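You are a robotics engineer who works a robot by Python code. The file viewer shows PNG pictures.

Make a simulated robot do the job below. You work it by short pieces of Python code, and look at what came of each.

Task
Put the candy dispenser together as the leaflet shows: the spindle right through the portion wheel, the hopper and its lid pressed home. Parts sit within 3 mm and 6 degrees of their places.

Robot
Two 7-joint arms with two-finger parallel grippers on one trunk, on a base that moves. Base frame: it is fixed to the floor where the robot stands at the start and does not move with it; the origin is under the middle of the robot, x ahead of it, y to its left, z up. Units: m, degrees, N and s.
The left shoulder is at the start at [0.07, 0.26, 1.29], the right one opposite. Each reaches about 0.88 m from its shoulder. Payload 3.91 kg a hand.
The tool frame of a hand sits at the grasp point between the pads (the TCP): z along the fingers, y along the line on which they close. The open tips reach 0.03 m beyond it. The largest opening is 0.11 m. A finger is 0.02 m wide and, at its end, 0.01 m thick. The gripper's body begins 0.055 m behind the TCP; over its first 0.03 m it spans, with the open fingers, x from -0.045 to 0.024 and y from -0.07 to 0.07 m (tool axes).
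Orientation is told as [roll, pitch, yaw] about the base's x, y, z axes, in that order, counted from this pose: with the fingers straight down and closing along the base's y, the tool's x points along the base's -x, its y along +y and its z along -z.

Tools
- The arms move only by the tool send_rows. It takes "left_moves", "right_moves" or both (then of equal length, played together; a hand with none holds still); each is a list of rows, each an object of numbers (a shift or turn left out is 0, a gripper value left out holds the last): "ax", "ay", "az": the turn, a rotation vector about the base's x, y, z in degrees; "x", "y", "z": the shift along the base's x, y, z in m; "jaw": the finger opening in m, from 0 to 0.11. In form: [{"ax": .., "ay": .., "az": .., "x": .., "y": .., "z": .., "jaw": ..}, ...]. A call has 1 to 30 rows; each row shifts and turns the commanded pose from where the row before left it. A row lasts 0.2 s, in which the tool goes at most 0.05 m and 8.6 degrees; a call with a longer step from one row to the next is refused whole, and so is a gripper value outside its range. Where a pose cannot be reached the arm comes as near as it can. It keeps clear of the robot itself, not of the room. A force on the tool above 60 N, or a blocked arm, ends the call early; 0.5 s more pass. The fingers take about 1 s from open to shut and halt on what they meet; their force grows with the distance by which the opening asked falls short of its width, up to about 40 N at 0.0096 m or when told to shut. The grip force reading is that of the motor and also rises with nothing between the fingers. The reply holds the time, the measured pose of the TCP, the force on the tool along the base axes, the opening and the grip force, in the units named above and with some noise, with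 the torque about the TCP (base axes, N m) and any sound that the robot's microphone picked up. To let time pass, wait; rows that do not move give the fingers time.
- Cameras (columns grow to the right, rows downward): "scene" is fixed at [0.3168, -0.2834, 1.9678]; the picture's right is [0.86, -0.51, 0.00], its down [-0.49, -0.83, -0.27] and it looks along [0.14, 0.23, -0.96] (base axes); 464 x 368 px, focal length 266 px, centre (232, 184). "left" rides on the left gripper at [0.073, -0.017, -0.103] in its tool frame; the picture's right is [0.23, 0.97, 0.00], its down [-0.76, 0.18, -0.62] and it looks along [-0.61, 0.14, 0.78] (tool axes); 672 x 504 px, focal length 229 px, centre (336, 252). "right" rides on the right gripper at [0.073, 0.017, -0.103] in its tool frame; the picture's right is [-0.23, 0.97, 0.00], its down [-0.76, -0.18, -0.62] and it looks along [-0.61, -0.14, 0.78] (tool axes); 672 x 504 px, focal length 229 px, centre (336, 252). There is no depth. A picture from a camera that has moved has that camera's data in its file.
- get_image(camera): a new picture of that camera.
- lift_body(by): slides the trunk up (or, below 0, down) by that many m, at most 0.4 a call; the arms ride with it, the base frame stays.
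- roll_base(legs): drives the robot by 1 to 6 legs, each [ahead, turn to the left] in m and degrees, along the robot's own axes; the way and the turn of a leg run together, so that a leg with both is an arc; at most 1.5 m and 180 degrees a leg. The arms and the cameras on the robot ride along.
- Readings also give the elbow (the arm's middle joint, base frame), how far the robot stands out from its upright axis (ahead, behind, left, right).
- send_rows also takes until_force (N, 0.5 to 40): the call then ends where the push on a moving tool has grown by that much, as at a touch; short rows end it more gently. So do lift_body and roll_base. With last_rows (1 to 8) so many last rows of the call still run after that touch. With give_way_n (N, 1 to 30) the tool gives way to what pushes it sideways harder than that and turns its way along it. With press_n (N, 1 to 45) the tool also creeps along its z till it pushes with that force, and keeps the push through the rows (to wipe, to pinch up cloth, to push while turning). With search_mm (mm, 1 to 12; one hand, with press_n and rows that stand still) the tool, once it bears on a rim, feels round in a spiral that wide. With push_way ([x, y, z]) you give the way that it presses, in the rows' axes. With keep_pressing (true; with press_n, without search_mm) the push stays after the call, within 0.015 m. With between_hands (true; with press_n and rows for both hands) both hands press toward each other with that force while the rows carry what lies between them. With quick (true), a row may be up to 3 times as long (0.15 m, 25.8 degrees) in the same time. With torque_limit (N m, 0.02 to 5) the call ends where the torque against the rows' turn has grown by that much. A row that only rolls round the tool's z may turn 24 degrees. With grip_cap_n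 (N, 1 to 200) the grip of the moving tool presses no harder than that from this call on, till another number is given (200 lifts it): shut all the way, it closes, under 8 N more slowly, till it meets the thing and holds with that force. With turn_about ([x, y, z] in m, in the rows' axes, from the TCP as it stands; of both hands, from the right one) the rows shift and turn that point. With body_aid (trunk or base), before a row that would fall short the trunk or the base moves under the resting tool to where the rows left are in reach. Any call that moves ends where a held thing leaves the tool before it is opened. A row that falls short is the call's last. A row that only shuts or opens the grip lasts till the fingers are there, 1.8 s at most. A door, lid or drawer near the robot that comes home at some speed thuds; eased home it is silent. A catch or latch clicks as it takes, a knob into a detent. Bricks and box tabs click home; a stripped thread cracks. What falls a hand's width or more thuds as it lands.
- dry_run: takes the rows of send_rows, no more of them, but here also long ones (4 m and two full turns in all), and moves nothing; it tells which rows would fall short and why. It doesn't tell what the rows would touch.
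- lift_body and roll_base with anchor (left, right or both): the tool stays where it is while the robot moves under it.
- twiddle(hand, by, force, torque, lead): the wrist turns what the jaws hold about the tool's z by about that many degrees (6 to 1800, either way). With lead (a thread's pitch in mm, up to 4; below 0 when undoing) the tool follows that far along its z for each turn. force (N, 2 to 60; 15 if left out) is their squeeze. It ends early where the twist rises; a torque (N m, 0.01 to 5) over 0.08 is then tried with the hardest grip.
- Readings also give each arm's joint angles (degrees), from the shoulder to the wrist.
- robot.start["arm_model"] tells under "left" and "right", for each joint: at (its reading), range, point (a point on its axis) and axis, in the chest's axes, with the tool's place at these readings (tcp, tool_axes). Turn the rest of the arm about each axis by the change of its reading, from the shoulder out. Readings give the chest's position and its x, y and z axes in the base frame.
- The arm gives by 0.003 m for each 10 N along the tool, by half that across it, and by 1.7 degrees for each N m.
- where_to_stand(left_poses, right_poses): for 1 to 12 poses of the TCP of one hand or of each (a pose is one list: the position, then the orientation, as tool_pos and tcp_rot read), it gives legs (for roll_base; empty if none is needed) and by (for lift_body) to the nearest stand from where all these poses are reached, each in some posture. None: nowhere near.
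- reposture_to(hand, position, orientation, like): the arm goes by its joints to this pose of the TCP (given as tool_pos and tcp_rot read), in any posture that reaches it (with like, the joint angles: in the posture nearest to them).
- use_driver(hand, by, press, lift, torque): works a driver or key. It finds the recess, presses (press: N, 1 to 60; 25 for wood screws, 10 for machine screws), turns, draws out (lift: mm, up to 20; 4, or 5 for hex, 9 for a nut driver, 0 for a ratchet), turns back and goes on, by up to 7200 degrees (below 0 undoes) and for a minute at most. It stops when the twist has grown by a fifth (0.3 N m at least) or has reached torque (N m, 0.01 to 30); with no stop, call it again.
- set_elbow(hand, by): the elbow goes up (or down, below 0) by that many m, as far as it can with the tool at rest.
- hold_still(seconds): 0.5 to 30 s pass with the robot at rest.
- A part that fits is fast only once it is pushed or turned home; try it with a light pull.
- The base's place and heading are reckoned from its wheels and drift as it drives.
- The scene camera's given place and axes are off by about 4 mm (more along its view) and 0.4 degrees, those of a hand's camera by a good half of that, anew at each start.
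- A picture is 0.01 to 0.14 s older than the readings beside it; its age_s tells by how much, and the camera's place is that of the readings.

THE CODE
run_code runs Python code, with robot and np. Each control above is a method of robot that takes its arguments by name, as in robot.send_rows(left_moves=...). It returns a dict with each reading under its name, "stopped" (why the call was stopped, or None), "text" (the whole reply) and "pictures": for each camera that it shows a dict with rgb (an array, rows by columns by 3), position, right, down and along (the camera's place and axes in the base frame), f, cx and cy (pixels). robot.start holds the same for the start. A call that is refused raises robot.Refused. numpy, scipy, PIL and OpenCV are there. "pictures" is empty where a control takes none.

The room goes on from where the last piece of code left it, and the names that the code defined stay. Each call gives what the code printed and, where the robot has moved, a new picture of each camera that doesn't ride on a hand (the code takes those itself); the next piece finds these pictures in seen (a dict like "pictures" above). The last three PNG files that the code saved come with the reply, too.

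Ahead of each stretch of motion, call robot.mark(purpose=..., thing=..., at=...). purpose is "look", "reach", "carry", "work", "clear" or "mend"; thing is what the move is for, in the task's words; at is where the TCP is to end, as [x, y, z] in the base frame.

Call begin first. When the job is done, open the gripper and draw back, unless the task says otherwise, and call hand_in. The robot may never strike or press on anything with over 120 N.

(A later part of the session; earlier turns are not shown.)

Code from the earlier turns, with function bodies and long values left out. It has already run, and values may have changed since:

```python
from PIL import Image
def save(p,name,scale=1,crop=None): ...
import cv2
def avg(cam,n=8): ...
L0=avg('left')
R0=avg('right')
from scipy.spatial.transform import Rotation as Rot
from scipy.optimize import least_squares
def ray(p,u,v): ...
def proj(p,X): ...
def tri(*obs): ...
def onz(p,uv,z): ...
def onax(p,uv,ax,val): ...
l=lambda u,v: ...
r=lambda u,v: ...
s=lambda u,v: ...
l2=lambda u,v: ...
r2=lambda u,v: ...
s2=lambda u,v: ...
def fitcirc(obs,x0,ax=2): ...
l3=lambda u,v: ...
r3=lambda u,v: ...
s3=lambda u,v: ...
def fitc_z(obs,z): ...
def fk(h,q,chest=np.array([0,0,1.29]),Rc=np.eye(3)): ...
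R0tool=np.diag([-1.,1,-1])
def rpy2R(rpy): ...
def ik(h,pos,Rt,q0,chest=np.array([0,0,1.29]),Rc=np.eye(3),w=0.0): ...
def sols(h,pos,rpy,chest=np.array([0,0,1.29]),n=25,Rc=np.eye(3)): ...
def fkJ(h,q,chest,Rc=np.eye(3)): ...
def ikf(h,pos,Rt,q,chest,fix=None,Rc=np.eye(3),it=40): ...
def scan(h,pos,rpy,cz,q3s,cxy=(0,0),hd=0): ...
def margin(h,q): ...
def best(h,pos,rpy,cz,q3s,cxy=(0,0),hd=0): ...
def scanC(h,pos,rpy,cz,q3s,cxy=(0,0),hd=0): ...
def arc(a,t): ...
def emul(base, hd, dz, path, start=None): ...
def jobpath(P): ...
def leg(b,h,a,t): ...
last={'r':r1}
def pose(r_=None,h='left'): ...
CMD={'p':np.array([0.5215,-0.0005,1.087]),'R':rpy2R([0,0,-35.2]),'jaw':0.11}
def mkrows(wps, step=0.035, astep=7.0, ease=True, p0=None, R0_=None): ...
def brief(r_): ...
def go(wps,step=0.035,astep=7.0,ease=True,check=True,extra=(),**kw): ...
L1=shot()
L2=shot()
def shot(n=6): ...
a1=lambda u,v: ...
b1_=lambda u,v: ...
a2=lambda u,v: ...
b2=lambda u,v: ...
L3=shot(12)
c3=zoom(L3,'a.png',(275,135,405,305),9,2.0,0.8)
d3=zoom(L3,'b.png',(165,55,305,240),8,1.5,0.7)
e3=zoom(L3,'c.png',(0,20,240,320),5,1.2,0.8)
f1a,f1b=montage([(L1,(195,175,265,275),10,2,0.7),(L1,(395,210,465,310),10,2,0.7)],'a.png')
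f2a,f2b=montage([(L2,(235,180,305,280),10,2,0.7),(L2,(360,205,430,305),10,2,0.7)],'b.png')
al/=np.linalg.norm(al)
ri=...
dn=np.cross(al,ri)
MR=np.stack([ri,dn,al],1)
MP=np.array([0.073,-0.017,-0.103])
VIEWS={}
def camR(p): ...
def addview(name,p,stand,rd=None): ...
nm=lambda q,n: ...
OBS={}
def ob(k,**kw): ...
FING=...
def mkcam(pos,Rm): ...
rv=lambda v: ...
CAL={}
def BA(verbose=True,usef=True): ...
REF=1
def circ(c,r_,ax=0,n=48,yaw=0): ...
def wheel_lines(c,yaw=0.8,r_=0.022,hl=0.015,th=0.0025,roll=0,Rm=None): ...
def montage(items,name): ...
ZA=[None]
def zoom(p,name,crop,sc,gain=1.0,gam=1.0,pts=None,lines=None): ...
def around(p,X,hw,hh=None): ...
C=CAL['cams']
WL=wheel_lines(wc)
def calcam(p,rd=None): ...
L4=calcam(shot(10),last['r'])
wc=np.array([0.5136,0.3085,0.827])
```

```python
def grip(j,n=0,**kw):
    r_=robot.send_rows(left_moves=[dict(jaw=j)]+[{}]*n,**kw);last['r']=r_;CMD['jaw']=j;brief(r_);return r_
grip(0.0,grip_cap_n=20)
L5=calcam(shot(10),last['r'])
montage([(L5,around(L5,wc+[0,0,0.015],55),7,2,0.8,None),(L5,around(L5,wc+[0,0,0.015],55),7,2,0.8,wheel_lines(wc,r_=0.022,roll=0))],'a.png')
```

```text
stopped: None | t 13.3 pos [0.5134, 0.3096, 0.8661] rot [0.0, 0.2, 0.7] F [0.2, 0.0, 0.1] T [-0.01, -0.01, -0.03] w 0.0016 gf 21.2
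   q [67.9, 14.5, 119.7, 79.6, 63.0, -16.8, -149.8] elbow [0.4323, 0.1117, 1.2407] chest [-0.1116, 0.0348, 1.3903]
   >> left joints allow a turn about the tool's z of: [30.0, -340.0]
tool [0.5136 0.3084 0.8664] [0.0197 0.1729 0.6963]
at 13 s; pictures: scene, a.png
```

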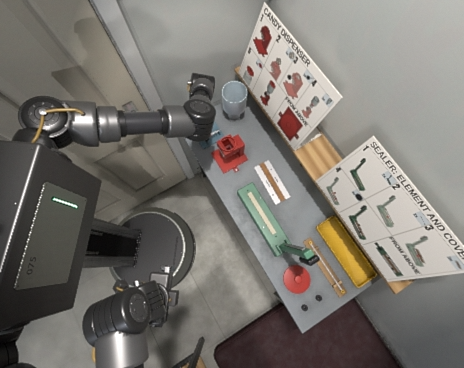

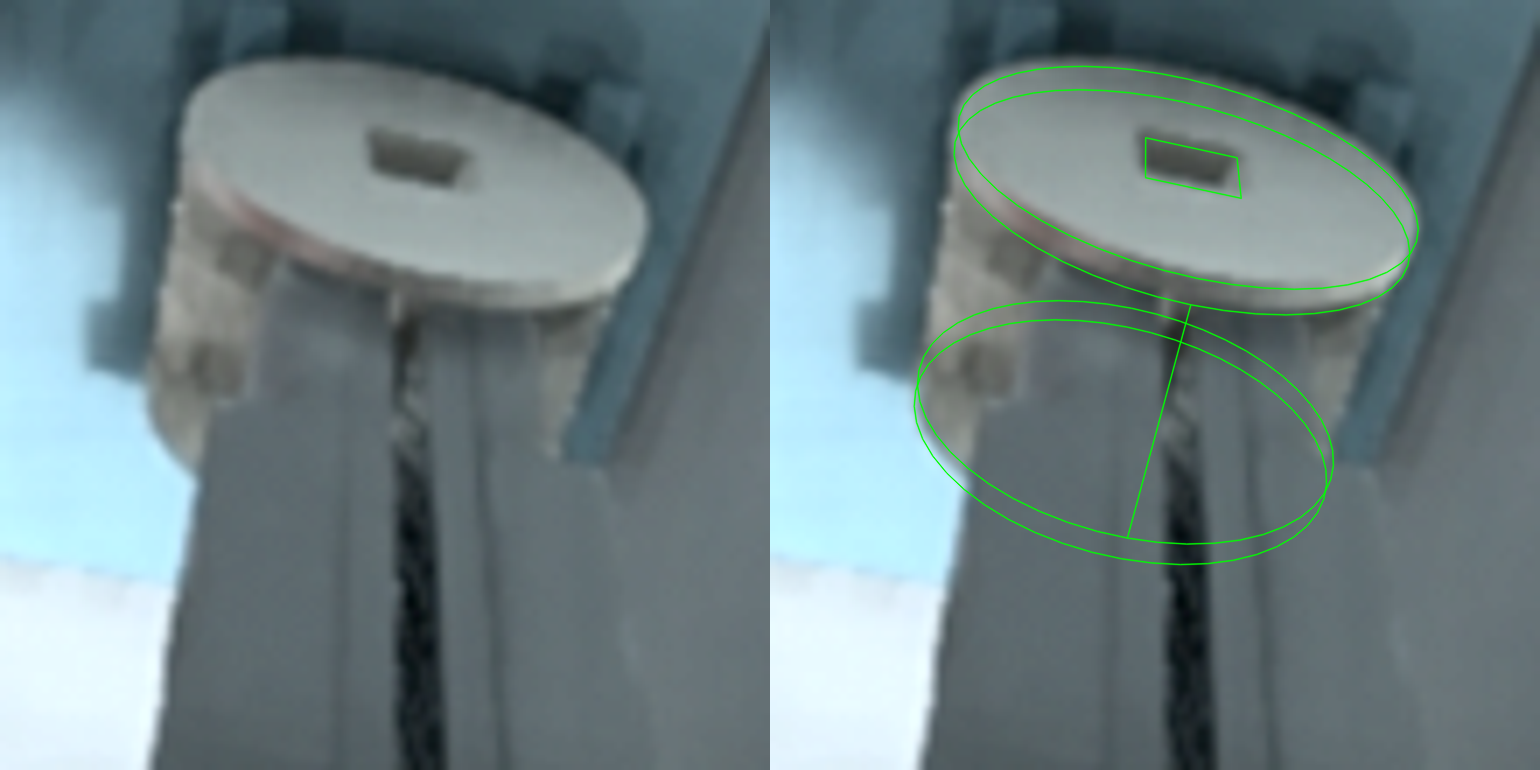

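```python
robot.mark(purpose='carry',thing='portion wheel',at=[0.5362,0.1184,0.974])
r_=go([((0.5136,0.306,0.90),None,None),((0.520,0.255,0.99),None,None),((0.529,0.185,1.035),None,None),((0.5362,0.135,1.034),None,None),((0.5362,0.1184,1.022),None,None)])
L6=calcam(shot(10),last['r'])
zoom(L6,'b.png',(230,110,420,290),7,1.6,0.7)
```

```text
stopped: None | t 15.8 pos [0.5358, 0.1191, 1.0201] rot [-0.1, -0.1, 0.9] F [0.2, 0.1, 0.6] T [-0.02, -0.01, -0.02] w 0.0016 gf 20.7
   q [89.5, -9.0, 113.0, 96.8, 67.1, -3.3, -141.3] elbow [0.386, -0.0365, 1.3818] chest [-0.1114, 0.0351, 1.3966]
   >> left joints allow a turn about the tool's z of: [30.0, -320.0]
tool [0.5357 0.1191 1.0207] [-0.1045 -0.0879  0.8622]
at 16 s; pictures: scene, b.png
```

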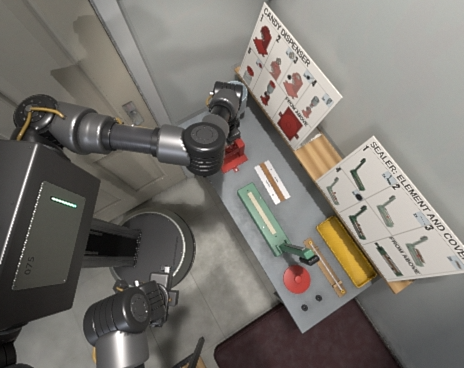

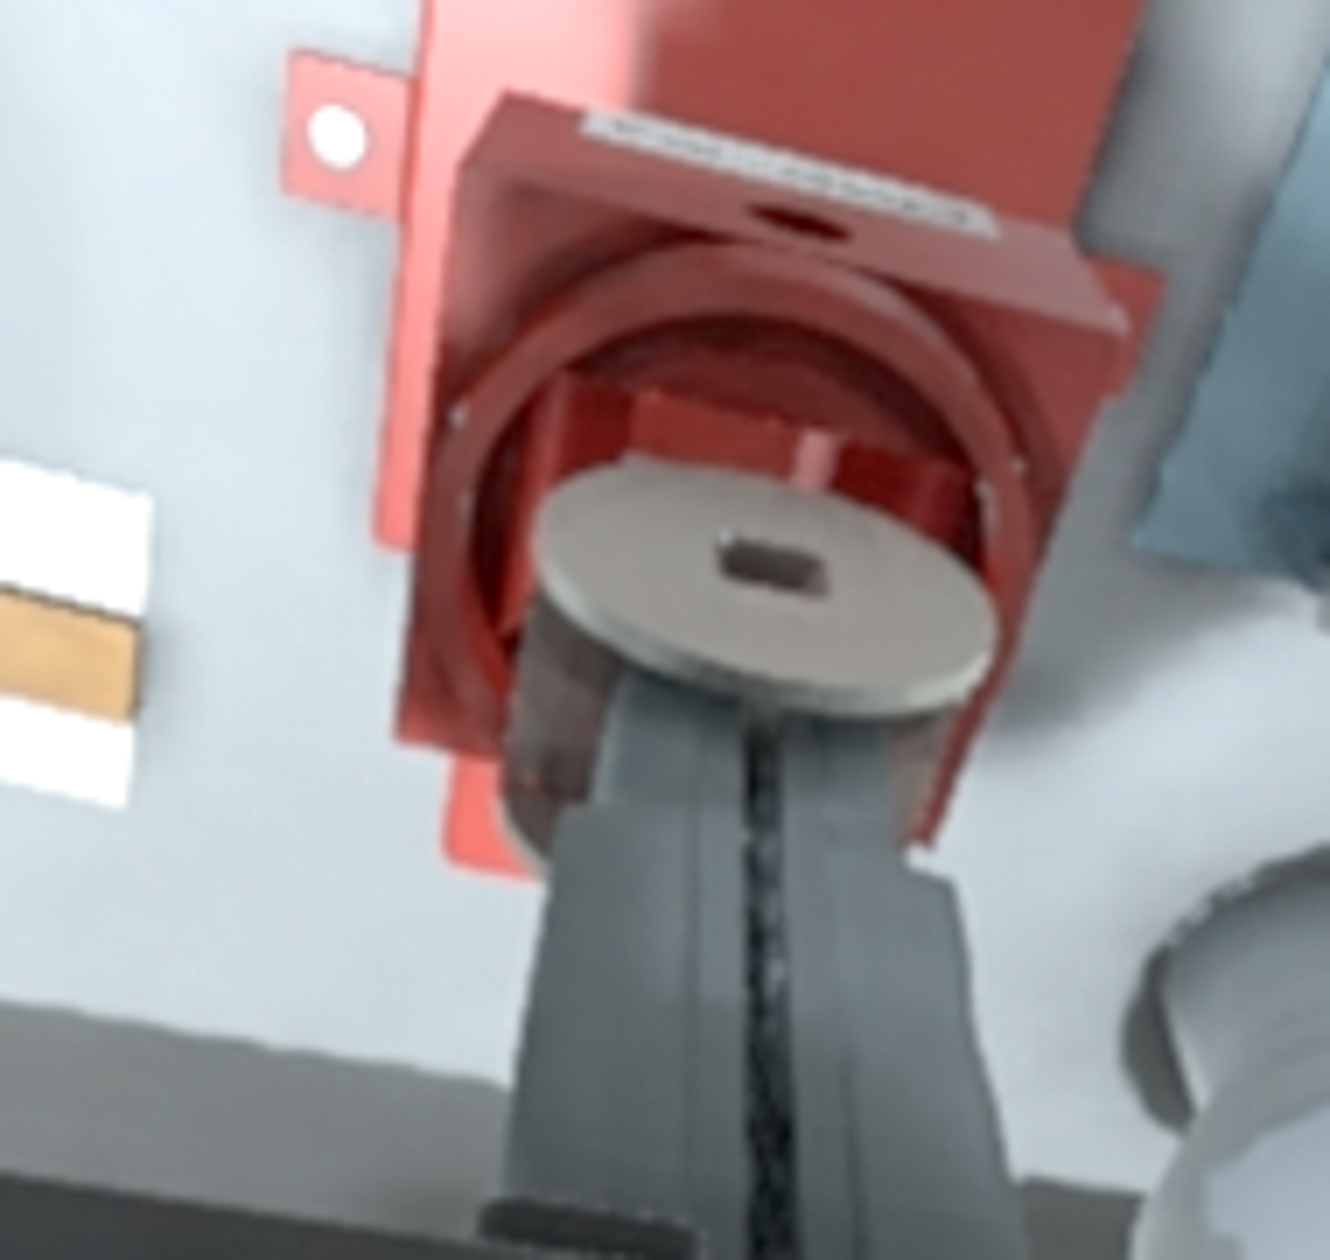

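```python
z6=lambda u,v:(L6,(u/7+230,v/7+110))
addview('L6',L6['raw'],1,(last['r']['left_tool_pos'],last['r']['left_tcp_rot']))
ob('screwR',L6=z6(337,135));ob('botFR',L6=z6(505,92));ob('topFR',L6=z6(460,162));ob('topFL',L6=z6(1130,330));ob('hole',L6=z6(800,220));ob('topBL',L6=z6(932,853));ob('tabL1',L6=z6(1167,275));ob('pFR',L6=z6(558,370));ob('pBR',L6=z6(500,635));ob('trayBR',L6=z6(1137,543))
ob('topBR',L6=z6(395,742),L0=l3(472,1010))
OBS['pFL']={'L6':z6(962,468)[1],'L2':a2(765,877)[1],'L1':a1(1100,603)[1]}
BA(False);C=CAL['cams'];X=CAL['X']
for k in ('topFR','topFL','topBL','topBR','hole','rearhole','pFR','pFL','pBR','pBL'): print(k,X[k])
print(CAL['tools']['L6'][0])
c6=C['L6'];z6=lambda u,v:(c6,(u/7+230,v/7+110));tp=CAL['tools']['L6'][0]
print('front edge',[onz(*z6(*q),0.9455) for q in [(558,370),(650,393),(820,432),(960,465)]])
for dz in (-0.0385,-0.0395,-0.0405): print(dz,onz(*z6(770,565),tp[2]+dz)-tp)
def housing_lines(c=np.array([0.5361,0.1184,0.9455]),yaw=0.8):
    Rm=rv([0,0,np.radians(yaw)]);rect=lambda a,b,z:np.array([[-a,-b,z],[a,-b,z],[a,b,z],[-a,b,z],[-a,-b,z]])
    Ls=[rect(0.016,0.024,0),rect(0.034,0.036,0),circ([0,0,0.0095],0.0297,2),circ([0,0,0.0095],0.0343,2),circ([-0.034,0,-0.0113],0.0058,0)]
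    return [L_@Rm.T+c for L_ in Ls]
zoom(c6,'b.png',(270,110,410,250),10,1.6,0.7,lines=housing_lines()+wheel_lines(tp+[-0.0005,0,-0.0395],r_=0.022))
```

```text
L6 cam-derived [0.5357 0.1192 1.0213] [-0.1091 -0.0758  0.8245] read ([0.5358, 0.1191, 1.0201], [-0.1, -0.1, 0.9])
mount [ 0.0027 -0.0008  0.0006] [-0.1999  0.2568  0.1372] finger [-0.0006  0.0002  0.001 ] rms 0.7760792761420038
drift 0 [0.0009 0.0002 0.    ] -0.25730175908915864
drift 1 [0. 0. 0.] 0.0
topFR [0.5019 0.0821 0.9456]
topFL [0.5013 0.1537 0.9453]
topBL [0.5688 0.1542 0.9461]
topBR [0.5697 0.0832 0.9457]
hole [0.5016 0.1178 0.9343]
rearhole [0.5517 0.1185 0.9338]
pFR [0.5197 0.0946 0.9466]
pFL [0.5163 0.1383 0.9553]
pBR [0.552  0.094  0.9461]
pBL [0.5497 0.1411 0.9478]
[0.5362 0.119  1.0207]
front edge [array([0.5198, 0.0952, 0.9455]), array([0.5198, 0.1053, 0.9455]), array([0.5195, 0.1245, 0.9455]), array([0.5192, 0.1408, 0.9455])]
-0.0385 [-0.0159 -0.0007 -0.0385]
-0.0395 [-0.0155 -0.0005 -0.0395]
-0.0405 [-0.0151 -0.0004 -0.0405]
at 16 s; pictures: b.png
```

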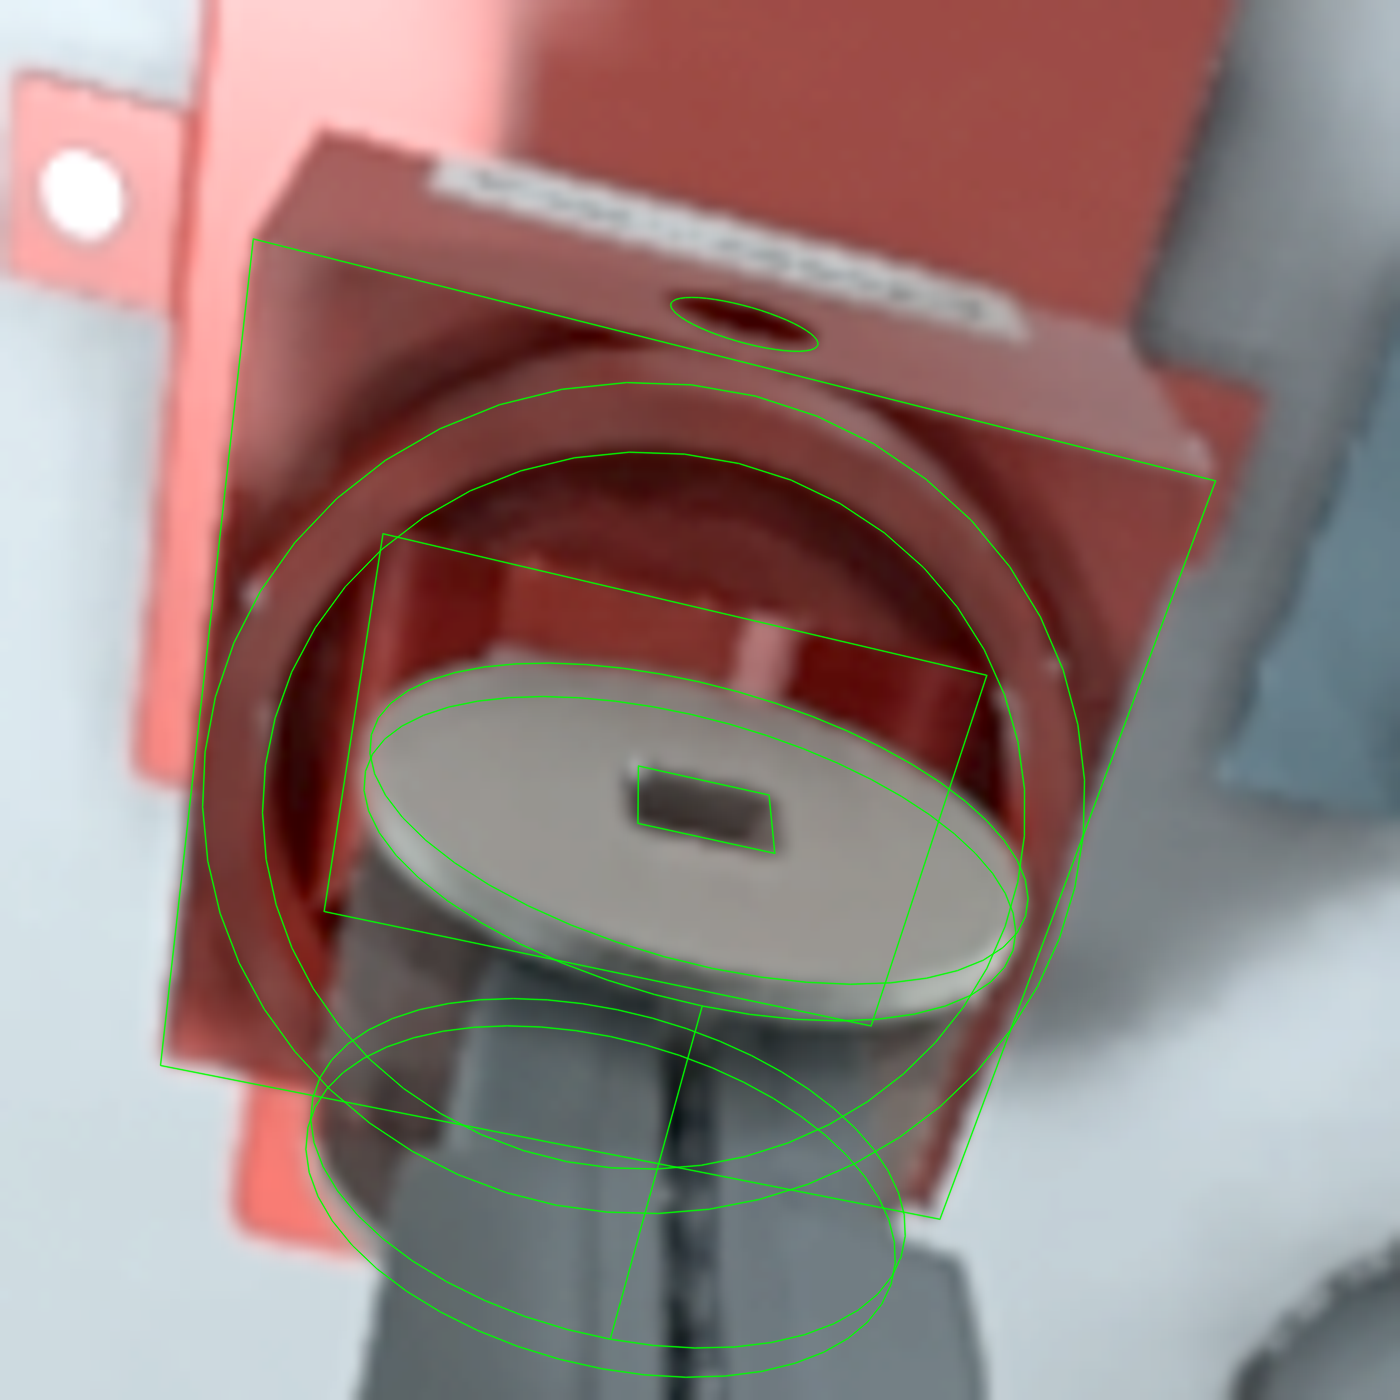

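```python
CMD['p']=np.array([0.5360,0.1190,1.0207])
r_=go([((0.5359,0.1186,1.005),None,None),((0.5359,0.1186,0.972),None,None)],step=0.004,until_force=3)
L7=calcam(shot(10),last['r'])
zoom(L7,'b.png',(250,80,430,260),7,1.6,0.7)
```

```text
stopped: stopped in row 14 (left hand): the force on the tool changed by as much as was asked; the commanded pose now lies on the row's line, as far along as the tool got | t 19.3 pos [0.5362, 0.1179, 0.9732] rot [-0.1, 0.0, 0.9] F [0.6, -0.1, -0.2] T [-0.04, 0.02, 0.04] w 0.0016 gf 20.4
   q [84.3, -8.0, 115.1, 91.6, 64.3, -6.5, -137.5] elbow [0.3867, -0.0309, 1.3464] chest [-0.1109, 0.035, 1.3951]
   >> left joints allow a turn about the tool's z of: [40.0, -320.0]
   >> stopped in row 14 (left hand): the force on the tool changed by as much as was asked; the commanded pose now lies on the row's line, as far along as the tool got
tool [0.5362 0.1178 0.9735] [-0.0829 -0.0107  0.861 ]
at 19 s; pictures: scene, b.png
```

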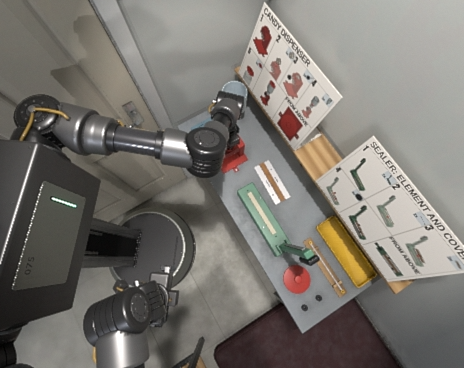

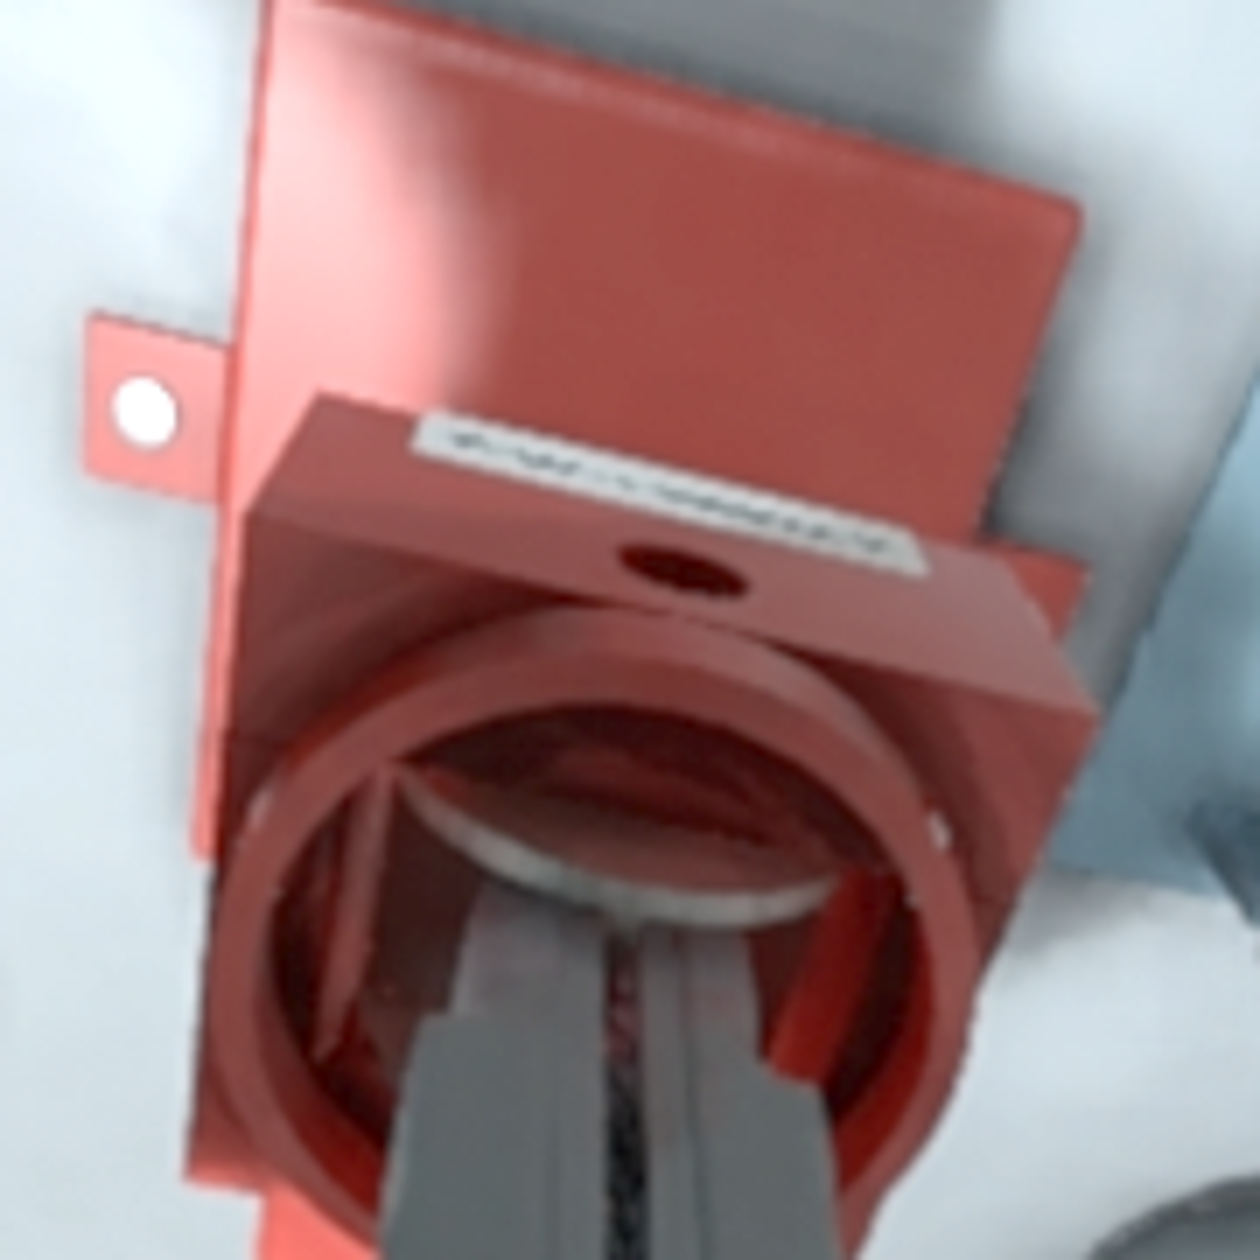

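```python
z7=lambda u,v:(L7,(u/7+250,v/7+80))
addview('L7',L7['raw'],1,(last['r']['left_tool_pos'],last['r']['left_tcp_rot']))
ob('screwR',L7=z7(144,412));ob('botFR',L7=z7(322,393));ob('topFR',L7=z7(247,512));ob('topFL',L7=z7(1100,712));ob('hole',L7=z7(684,573));ob('topBR',L7=z7(186,1178));ob('tabL1',L7=z7(1092,567));ob('plateFL',L7=z7(1085,203))
del OBS['pFL'],OBS['pBL']
BA(False);C=CAL['cams'];X=CAL['X']
for k in ('topFR','topFL','topBL','topBR','hole','rearhole','knobF','sqF','sqB','tip'): print(k,X[k])
cc=lambda n,q:(C[n],q[1])
print('lug-',tri(cc('L1',b1_(340,222)),cc('R0',r2(300,345))),'lug+',tri(cc('L0',l2(445,520)),cc('L3',d3(945,640))))
def spindle_lines(k,yaw=0.8,pitch=0,roll=0,Rm=None,kr=0.0175,kl=0.022):
    # k: centre of the knob's outer face
    Rm=rv([0,0,np.radians(yaw)])@rv([0,np.radians(pitch),0])@rv([np.radians(roll),0,0]) if Rm is None else Rm
    sq=lambda x,h:np.array([[x,-h,-h],[x,h,-h],[x,h,h],[x,-h,h],[x,-h,-h]])
    Ls=[circ([0.002,0,0],kr),circ([kl-0.001,0,0],kr),circ([0.042,0,0],0.0055),sq(0.042,0.004),sq(0.070,0.004),circ([0.088,0,0],0.003),circ([0.092,0,0],0.002)]
    for a in (-1,1): Ls.append(np.array([[0.042,a*.004,.004],[0.070,a*.004,.004]]))
    return [L_@Rm.T+k for L_ in Ls]
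kf=np.array([0.476,0.2425,0.840]);SL=spindle_lines(kf);mid=kf+[0.042,0,0]
montage([(C['L3'],around(C['L3'],mid,35,68),9,1.7,0.7,SL),(C['L0'],around(C['L0'],mid,24,48),13,1.5,0.7,SL)],'a.png')
montage([(C['L1'],around(C['L1'],mid,36,58),10,1.5,0.7,SL),(C['R0'],around(C['R0'],mid,30,40),13,1.3,0.7,SL)],'b.png')
```

```text
L7 cam-derived [0.5363 0.1177 0.9738] [-0.0657 -0.0214  0.822 ] read ([0.5362, 0.1179, 0.9732], [-0.1, 0.0, 0.9])
mount [ 0.0028 -0.0007  0.0007] [-0.2359  0.2424  0.1373] finger [-0.0006  0.0002  0.0009] rms 0.7576215156475163
drift 0 [0.001 0.    0.   ] -0.24598295637231515
drift 1 [0. 0. 0.] 0.0
topFR [0.5021 0.082  0.9454]
topFL [0.5014 0.1536 0.9449]
topBL [0.569  0.1541 0.9458]
topBR [0.5699 0.0829 0.9451]
hole [0.5018 0.1177 0.934 ]
rearhole [0.5519 0.1184 0.9335]
knobF [0.4762 0.2426 0.8414]
sqF [0.5181 0.2431 0.8424]
sqB [0.5461 0.2436 0.8436]
tip [0.5664 0.2434 0.839 ]
lug- (array([0.4847, 0.2215, 0.8344]), array([0.0005, 0.0005])) lug+ (array([0.4843, 0.2635, 0.8379]), array([0.0001, 0.0001]))
at 19 s; pictures: a.png, b.png
```

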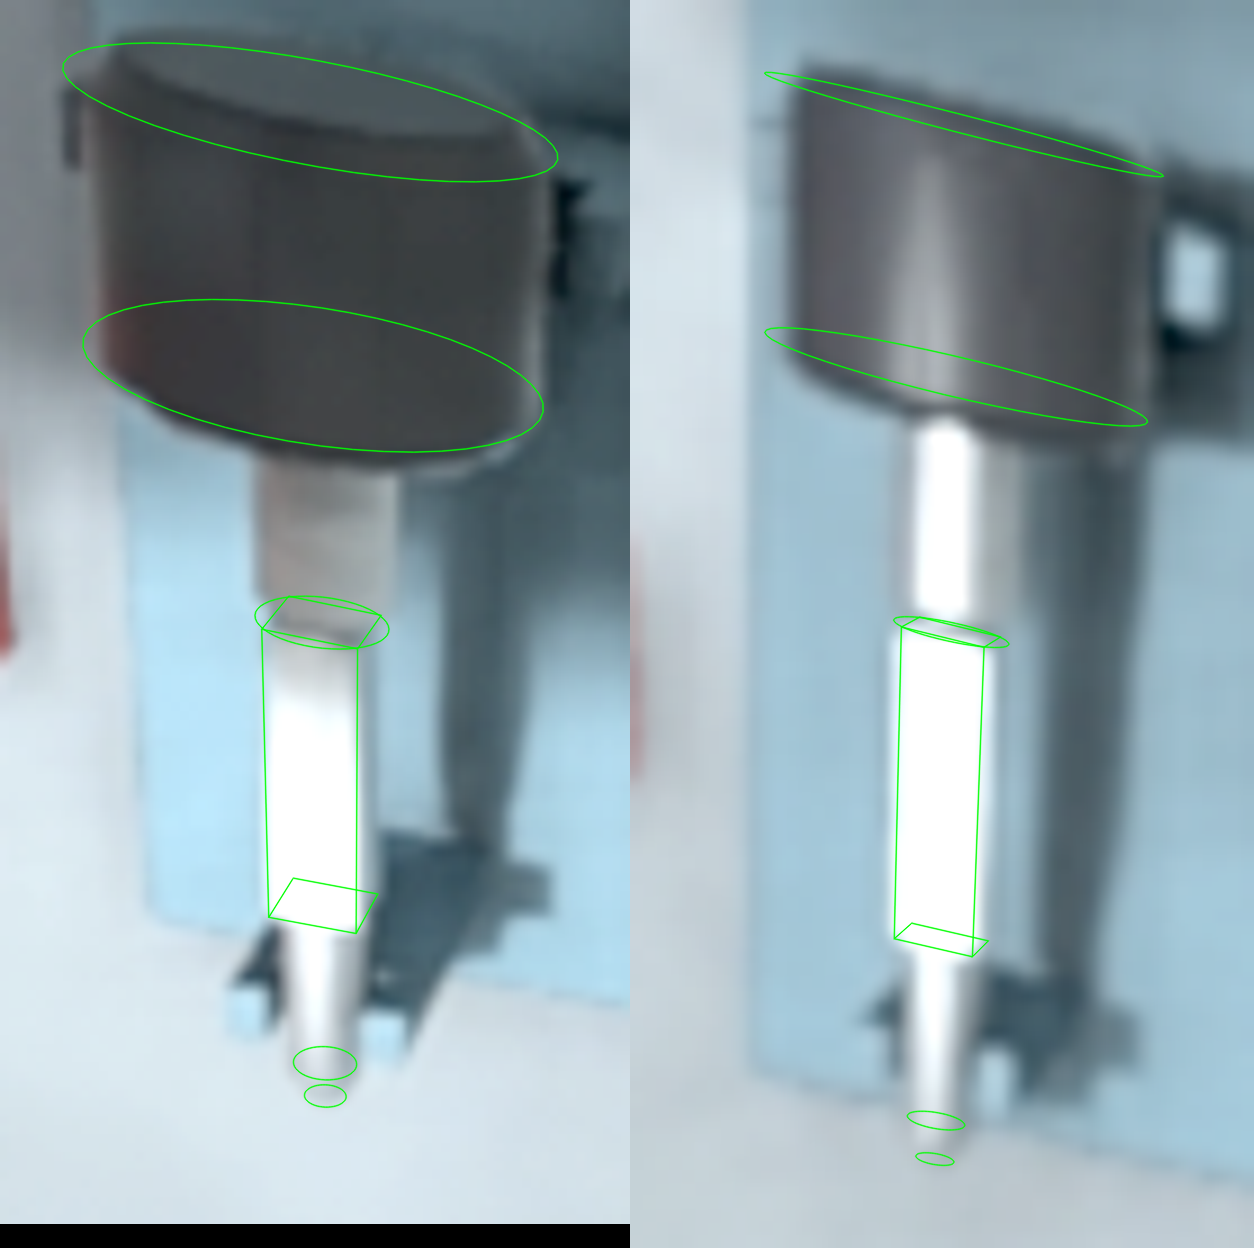

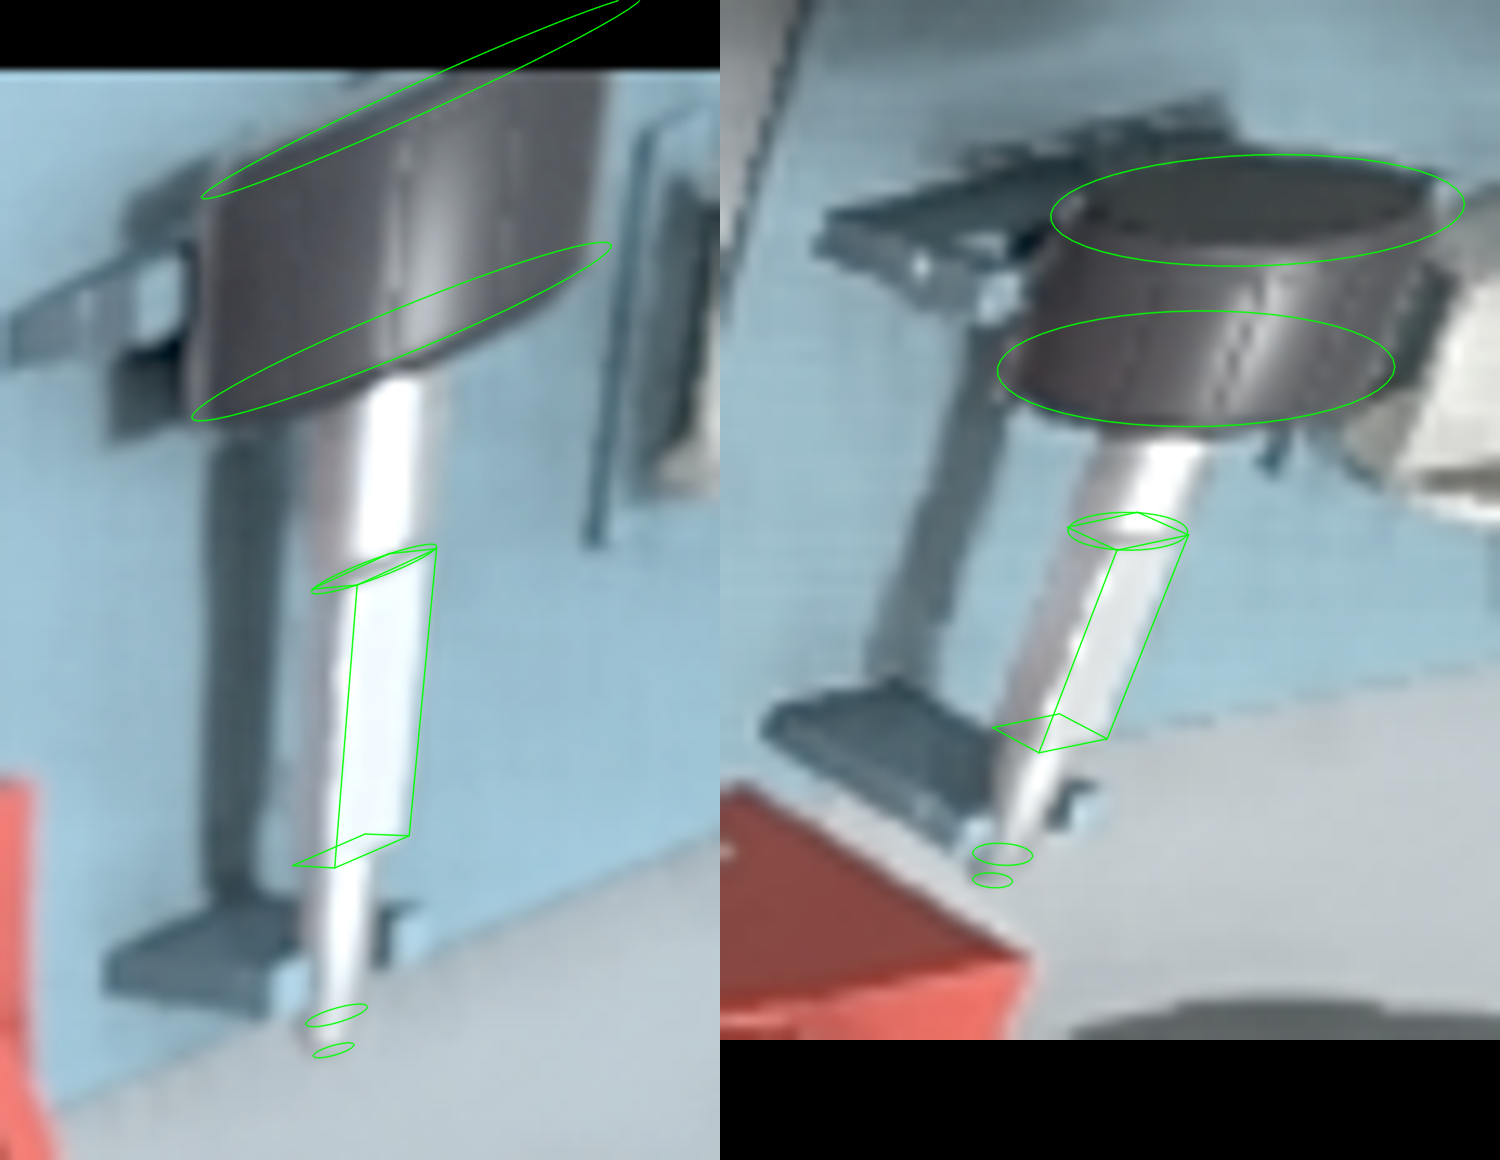

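```python
def virt(tp,rpy):
    Rt=rpy2R(rpy);return mkcam(np.array(tp)+Rt@CAL['mp'],Rt@CAL['mr'])
edge=lambda u:267.5+(u-162.5)*(319-267.5)/(502.5-162.5)
def gpose(th,xc=0.486,zt=0.837):
    t=np.radians(th);d=np.array([np.sin(t),0,-np.cos(t)])
    tipc=np.array([xc,0.2427,zt+(xc-0.4815)*np.tan(t)]);return tipc-0.03*d
for th in (0,10,15,20,25):
    g=gpose(th);c=virt(g,(0,-th,0.8))
    print(th,g,[(x,round(float(edge(proj(c,[x,0.2435,0.84])[0][0])-proj(c,[x,0.2435,0.84])[0][1]),1)) for x in (0.546,0.556,0.567,0.573)])
def dry(path):
    p=CMD['p'];Rt=CMD['R'];rows=[]
    for pos,rpy in path:
        Rb=rpy2R(rpy);v=Rot.from_matrix(Rb@Rt.T).as_rotvec(degrees=True);d=np.array(pos)-p
        rows.append({k:float(x) for k,x in dict(x=d[0],y=d[1],z=d[2],ax=v[0],ay=v[1],az=v[2]).items()});p=np.array(pos);Rt=Rb
    return robot.dry_run(left_moves=rows)['text']
for th in (10,15,20):
    g=gpose(th);o=(0,-th,0.8);off=g-np.array([0.5675,0.2437,0.84]);pre=np.array([0.496,0.1176,0.934])+off
    print(th,pre,dry([((0.536,0.118,1.0),(0,0,0.8)),((0.49,0.22,0.99),(0,-th/2,0.8)),(g+[-0.01,0,0.04],o),(g,o),(g+[0,0,0.025],o),(pre+[-0.005,0.06,-0.01],o),(pre,o),(pre+[0.073,0,0],o)]))
```

```text
0 [0.486  0.2427 0.867 ] [(0.546, 8.0), (0.556, -0.4), (0.567, -9.1), (0.573, -13.6)]
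10 [0.4808 0.2427 0.8673] [(0.546, 18.2), (0.556, 11.4), (0.567, 4.5), (0.573, 1.0)]
15 [0.4782 0.2427 0.8672] [(0.546, 23.7), (0.556, 17.6), (0.567, 11.5), (0.573, 8.4)]
20 [0.4757 0.2427 0.8668] [(0.546, 29.3), (0.556, 23.9), (0.567, 18.6), (0.573, 15.8)]
25 [0.4733 0.2427 0.8663] [(0.546, 35.0), (0.556, 30.4), (0.567, 25.7), (0.573, 23.4)]
10 [0.4093 0.1166 0.9613] every row is in reach
15 [0.4067 0.1166 0.9612] every row is in reach
20 [0.4042 0.1166 0.9608] every row is in reach
at 19 s; pictures: scene
```

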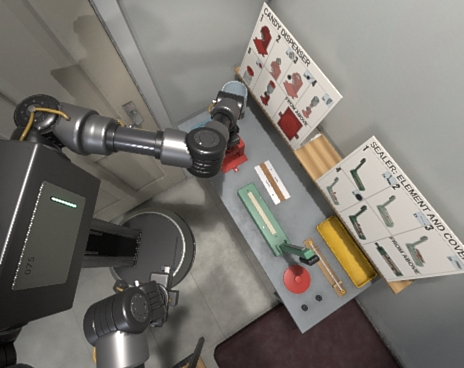

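```python
robot.mark(purpose='clear',thing='portion wheel',at=[0.536,0.118,1.005])
grip(0.012)
CMD['p']=np.array([0.5361,0.1182,0.9733]);CMD['R']=rpy2R([0,0,0.85])
r_=go([((0.5361,0.1182,1.005),None,None)],step=0.02)
L8=calcam(shot(10),last['r'])
wc=np.array([0.5355,0.1182,0.9338])
montage([(L8,around(L8,wc,55),7,1.6,0.7,None),(L8,around(L8,wc,55),7,1.6,0.7,wheel_lines(wc,r_=0.022))],'a.png')
```

```text
stopped: None | t 20.1 pos [0.5364, 0.118, 0.9731] rot [-0.1, 0.0, 0.9] F [-0.4, -0.1, 0.1] T [0.03, -0.03, -0.03] w 0.0117 gf 0.1
   q [84.3, -8.0, 115.1, 91.5, 64.3, -6.5, -137.4] elbow [0.3867, -0.0309, 1.3464] chest [-0.1109, 0.035, 1.3951]
   >> left joints allow a turn about the tool's z of: [40.0, -320.0]
stopped: None | t 21.2 pos [0.5355, 0.1185, 1.0061] rot [-0.1, -0.1, 0.9] F [0.2, -0.6, -1.3] T [-0.04, -0.01, -0.01] w 0.0117 gf 0.1
   q [87.3, -9.0, 112.9, 95.2, 67.0, -4.8, -139.9] elbow [0.3844, -0.0374, 1.3646] chest [-0.1106, 0.0352, 1.3951]
   >> left joints allow a turn about the tool's z of: [30.0, -320.0]
tool [0.5358 0.1182 1.006 ] [-0.07   -0.0805  0.8453]
at 21 s; pictures: scene, a.png
```

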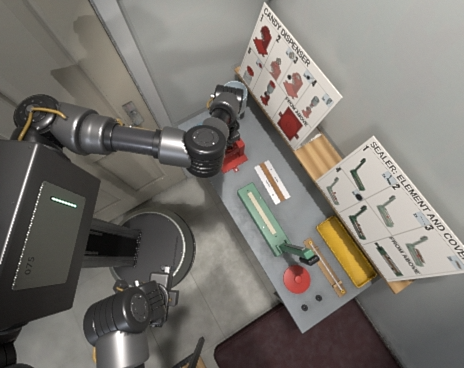

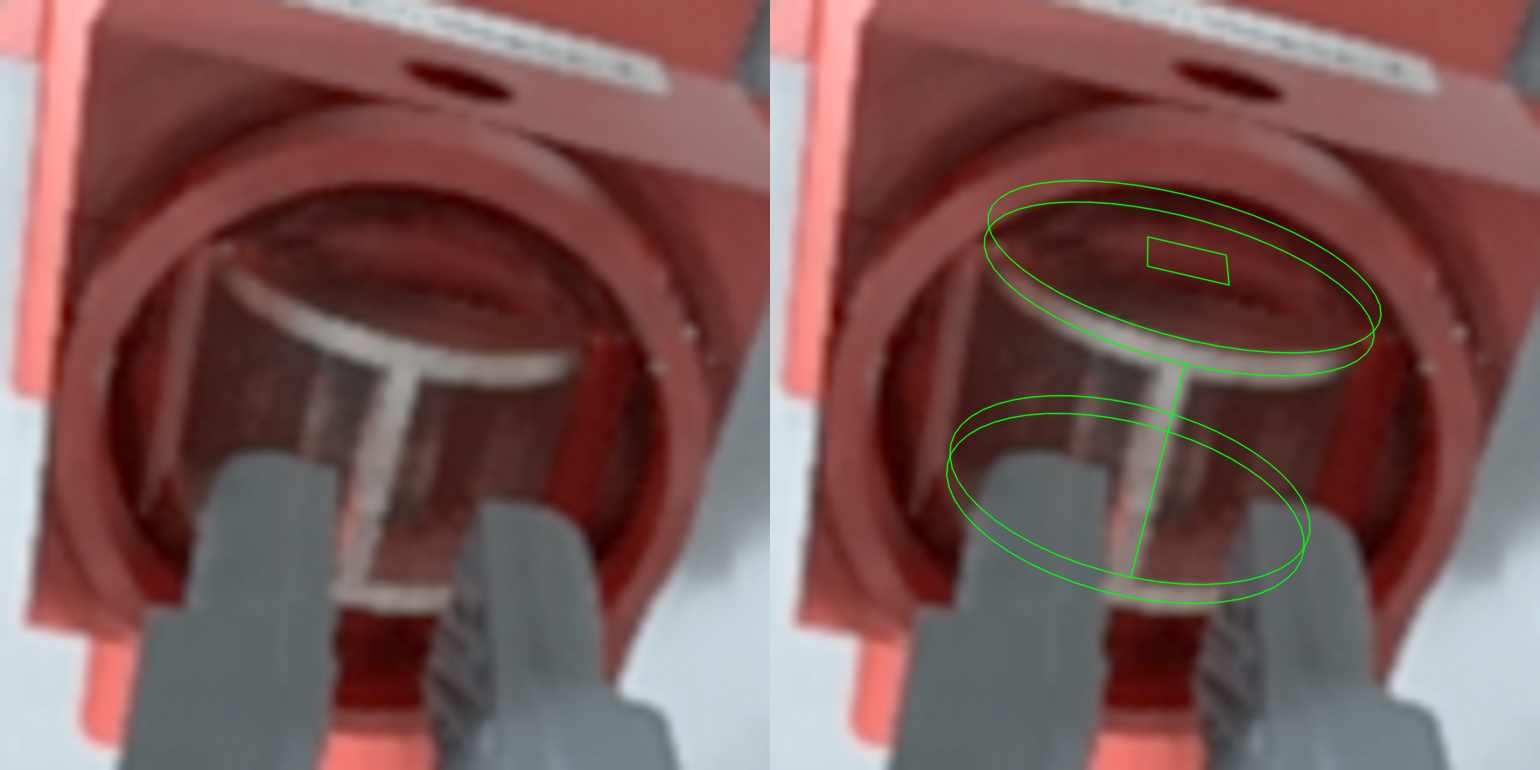

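```python
g=gpose(12,0.4865);print(g);TH=12
robot.mark(purpose='reach',thing='spindle',at=[round(float(x),4) for x in g])
r_=go([((0.505,0.195,0.998),(0,-5,0.8),0.03),((0.477,0.2427,0.93),(0,-TH,0.8),0.05),((0.478,0.2427,0.895),(0,-TH,0.8),0.05)])
L9=calcam(shot(12),last['r'])
z9=zoom(L9,'a.png',(260,110,420,300),8,1.8,0.6)
```

```text
[0.4803 0.2427 0.8674]
stopped: None | t 23.2 pos [0.4775, 0.2427, 0.8955] rot [0.1, -11.9, 0.8] F [1.5, -0.1, 0.5] T [0.02, -0.01, 0.02] w 0.0507 gf 0.0
   q [70.6, -0.6, 120.3, 103.1, 58.2, -36.2, -152.7] elbow [0.3961, 0.0234, 1.2552] chest [-0.111, 0.0351, 1.3953]
   >> left joints allow a turn about the tool's z of: [30.0, -340.0]
tool [0.4771 0.2416 0.8959] [  0.1142 -11.8834   0.8236]
at 23 s; pictures: scene, a.png
```

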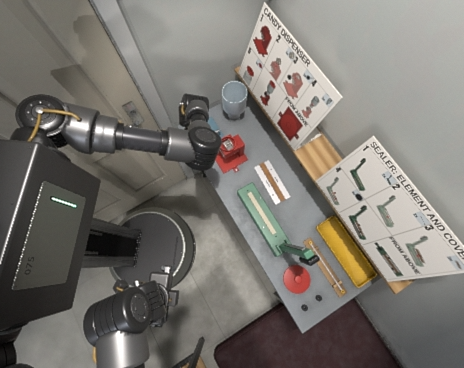

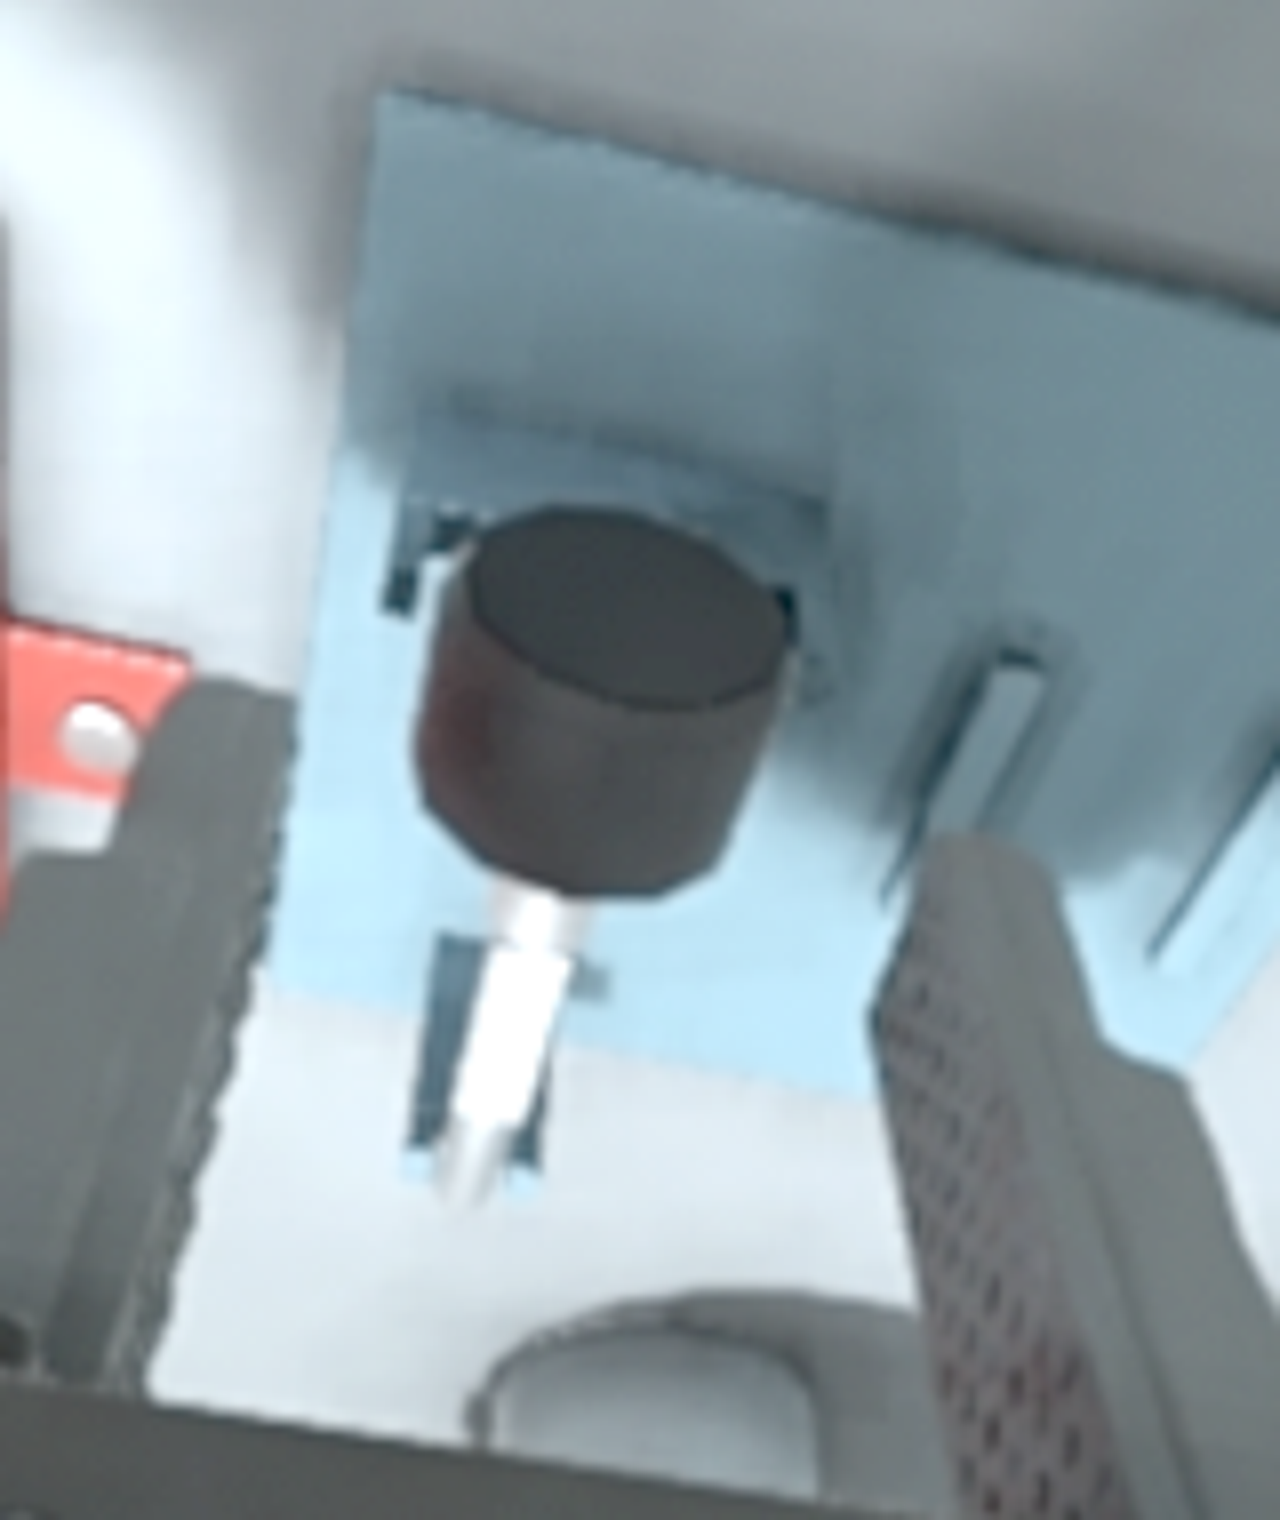

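```python
addview('L9',L9['raw'],1,(last['r']['left_tool_pos'],last['r']['left_tcp_rot']))
ob('trayFR',L9=z9(380,90));ob('tabL1',L9=z9(190,660));ob('knobF',L9=z9(627,607));ob('sqB',L9=z9(488,1122));ob('sqF',L9=z9(535,953));ob('screwL',L9=z9(100,738))
BA(False);C=CAL['cams'];X=CAL['X']
for k in ('hole','rearhole','knobF','sqF','sqB','tip'): print(k,X[k],{n:round(float(np.linalg.norm(proj(C[n],X[k])[0]-uv)),1) for n,uv in OBS[k].items()})
y9=zoom(C['L9'],'a.png',(295,150,385,275),12,1.15,0.8)
lug=lambda y,z:np.array([[0.4815,y-0.002,z],[0.4875,y-0.002,z],[0.4875,y+0.002,z],[0.4815,y+0.002,z],[0.4815,y-0.002,z]])
LL=[lug(0.2215,0.834),lug(0.2635,0.834)];kc=np.array([0.4845,0.2425,0.83])
montage([(C['L3'],around(C['L3'],kc,45,30),9,2.5,0.8,LL),(C['L1'],around(C['L1'],kc,35,25),10,1.5,0.8,LL)],'b.png')
```

```text
L9 cam-derived [0.4767 0.2406 0.8963] [  0.1284 -11.8668   0.8472] read ([0.4775, 0.2427, 0.8955], [0.1, -11.9, 0.8])
mount [ 0.0027 -0.0006  0.001 ] [-0.1999  0.2116  0.1148] finger [-0.0006  0.0004  0.0009] rms 0.7547860682715166
drift 0 [ 0.001  -0.0003  0.    ] -0.23119698923097837
drift 1 [0. 0. 0.] 0.0
hole [0.5017 0.1175 0.9339] {'L0': 0.1, 'R0': 0.5, 'L1': 0.2, 'L2': 0.1, 'L6': 0.3, 'L7': 0.2}
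rearhole [0.5518 0.1182 0.9333] {'L0': 0.1, 'R0': 0.3, 'L1': 0.1, 'L2': 0.2}
knobF [0.4761 0.2422 0.8406] {'L0': 0.8, 'R0': 0.5, 'L3': 0.2, 'L9': 0.3}
sqF [0.518  0.2428 0.8424] {'L0': 0.2, 'L1': 0.3, 'L3': 0.2, 'R0': 0.4, 'L9': 0.3}
sqB [0.546  0.2432 0.8434] {'L0': 0.1, 'L1': 0.5, 'L3': 0.3, 'L9': 0.1}
tip [0.5663 0.2431 0.8388] {'L0': 0.8, 'L1': 0.3, 'L2': 0.2, 'L3': 0.4, 'R0': 0.8}
at 23 s; pictures: a.png, b.png
```

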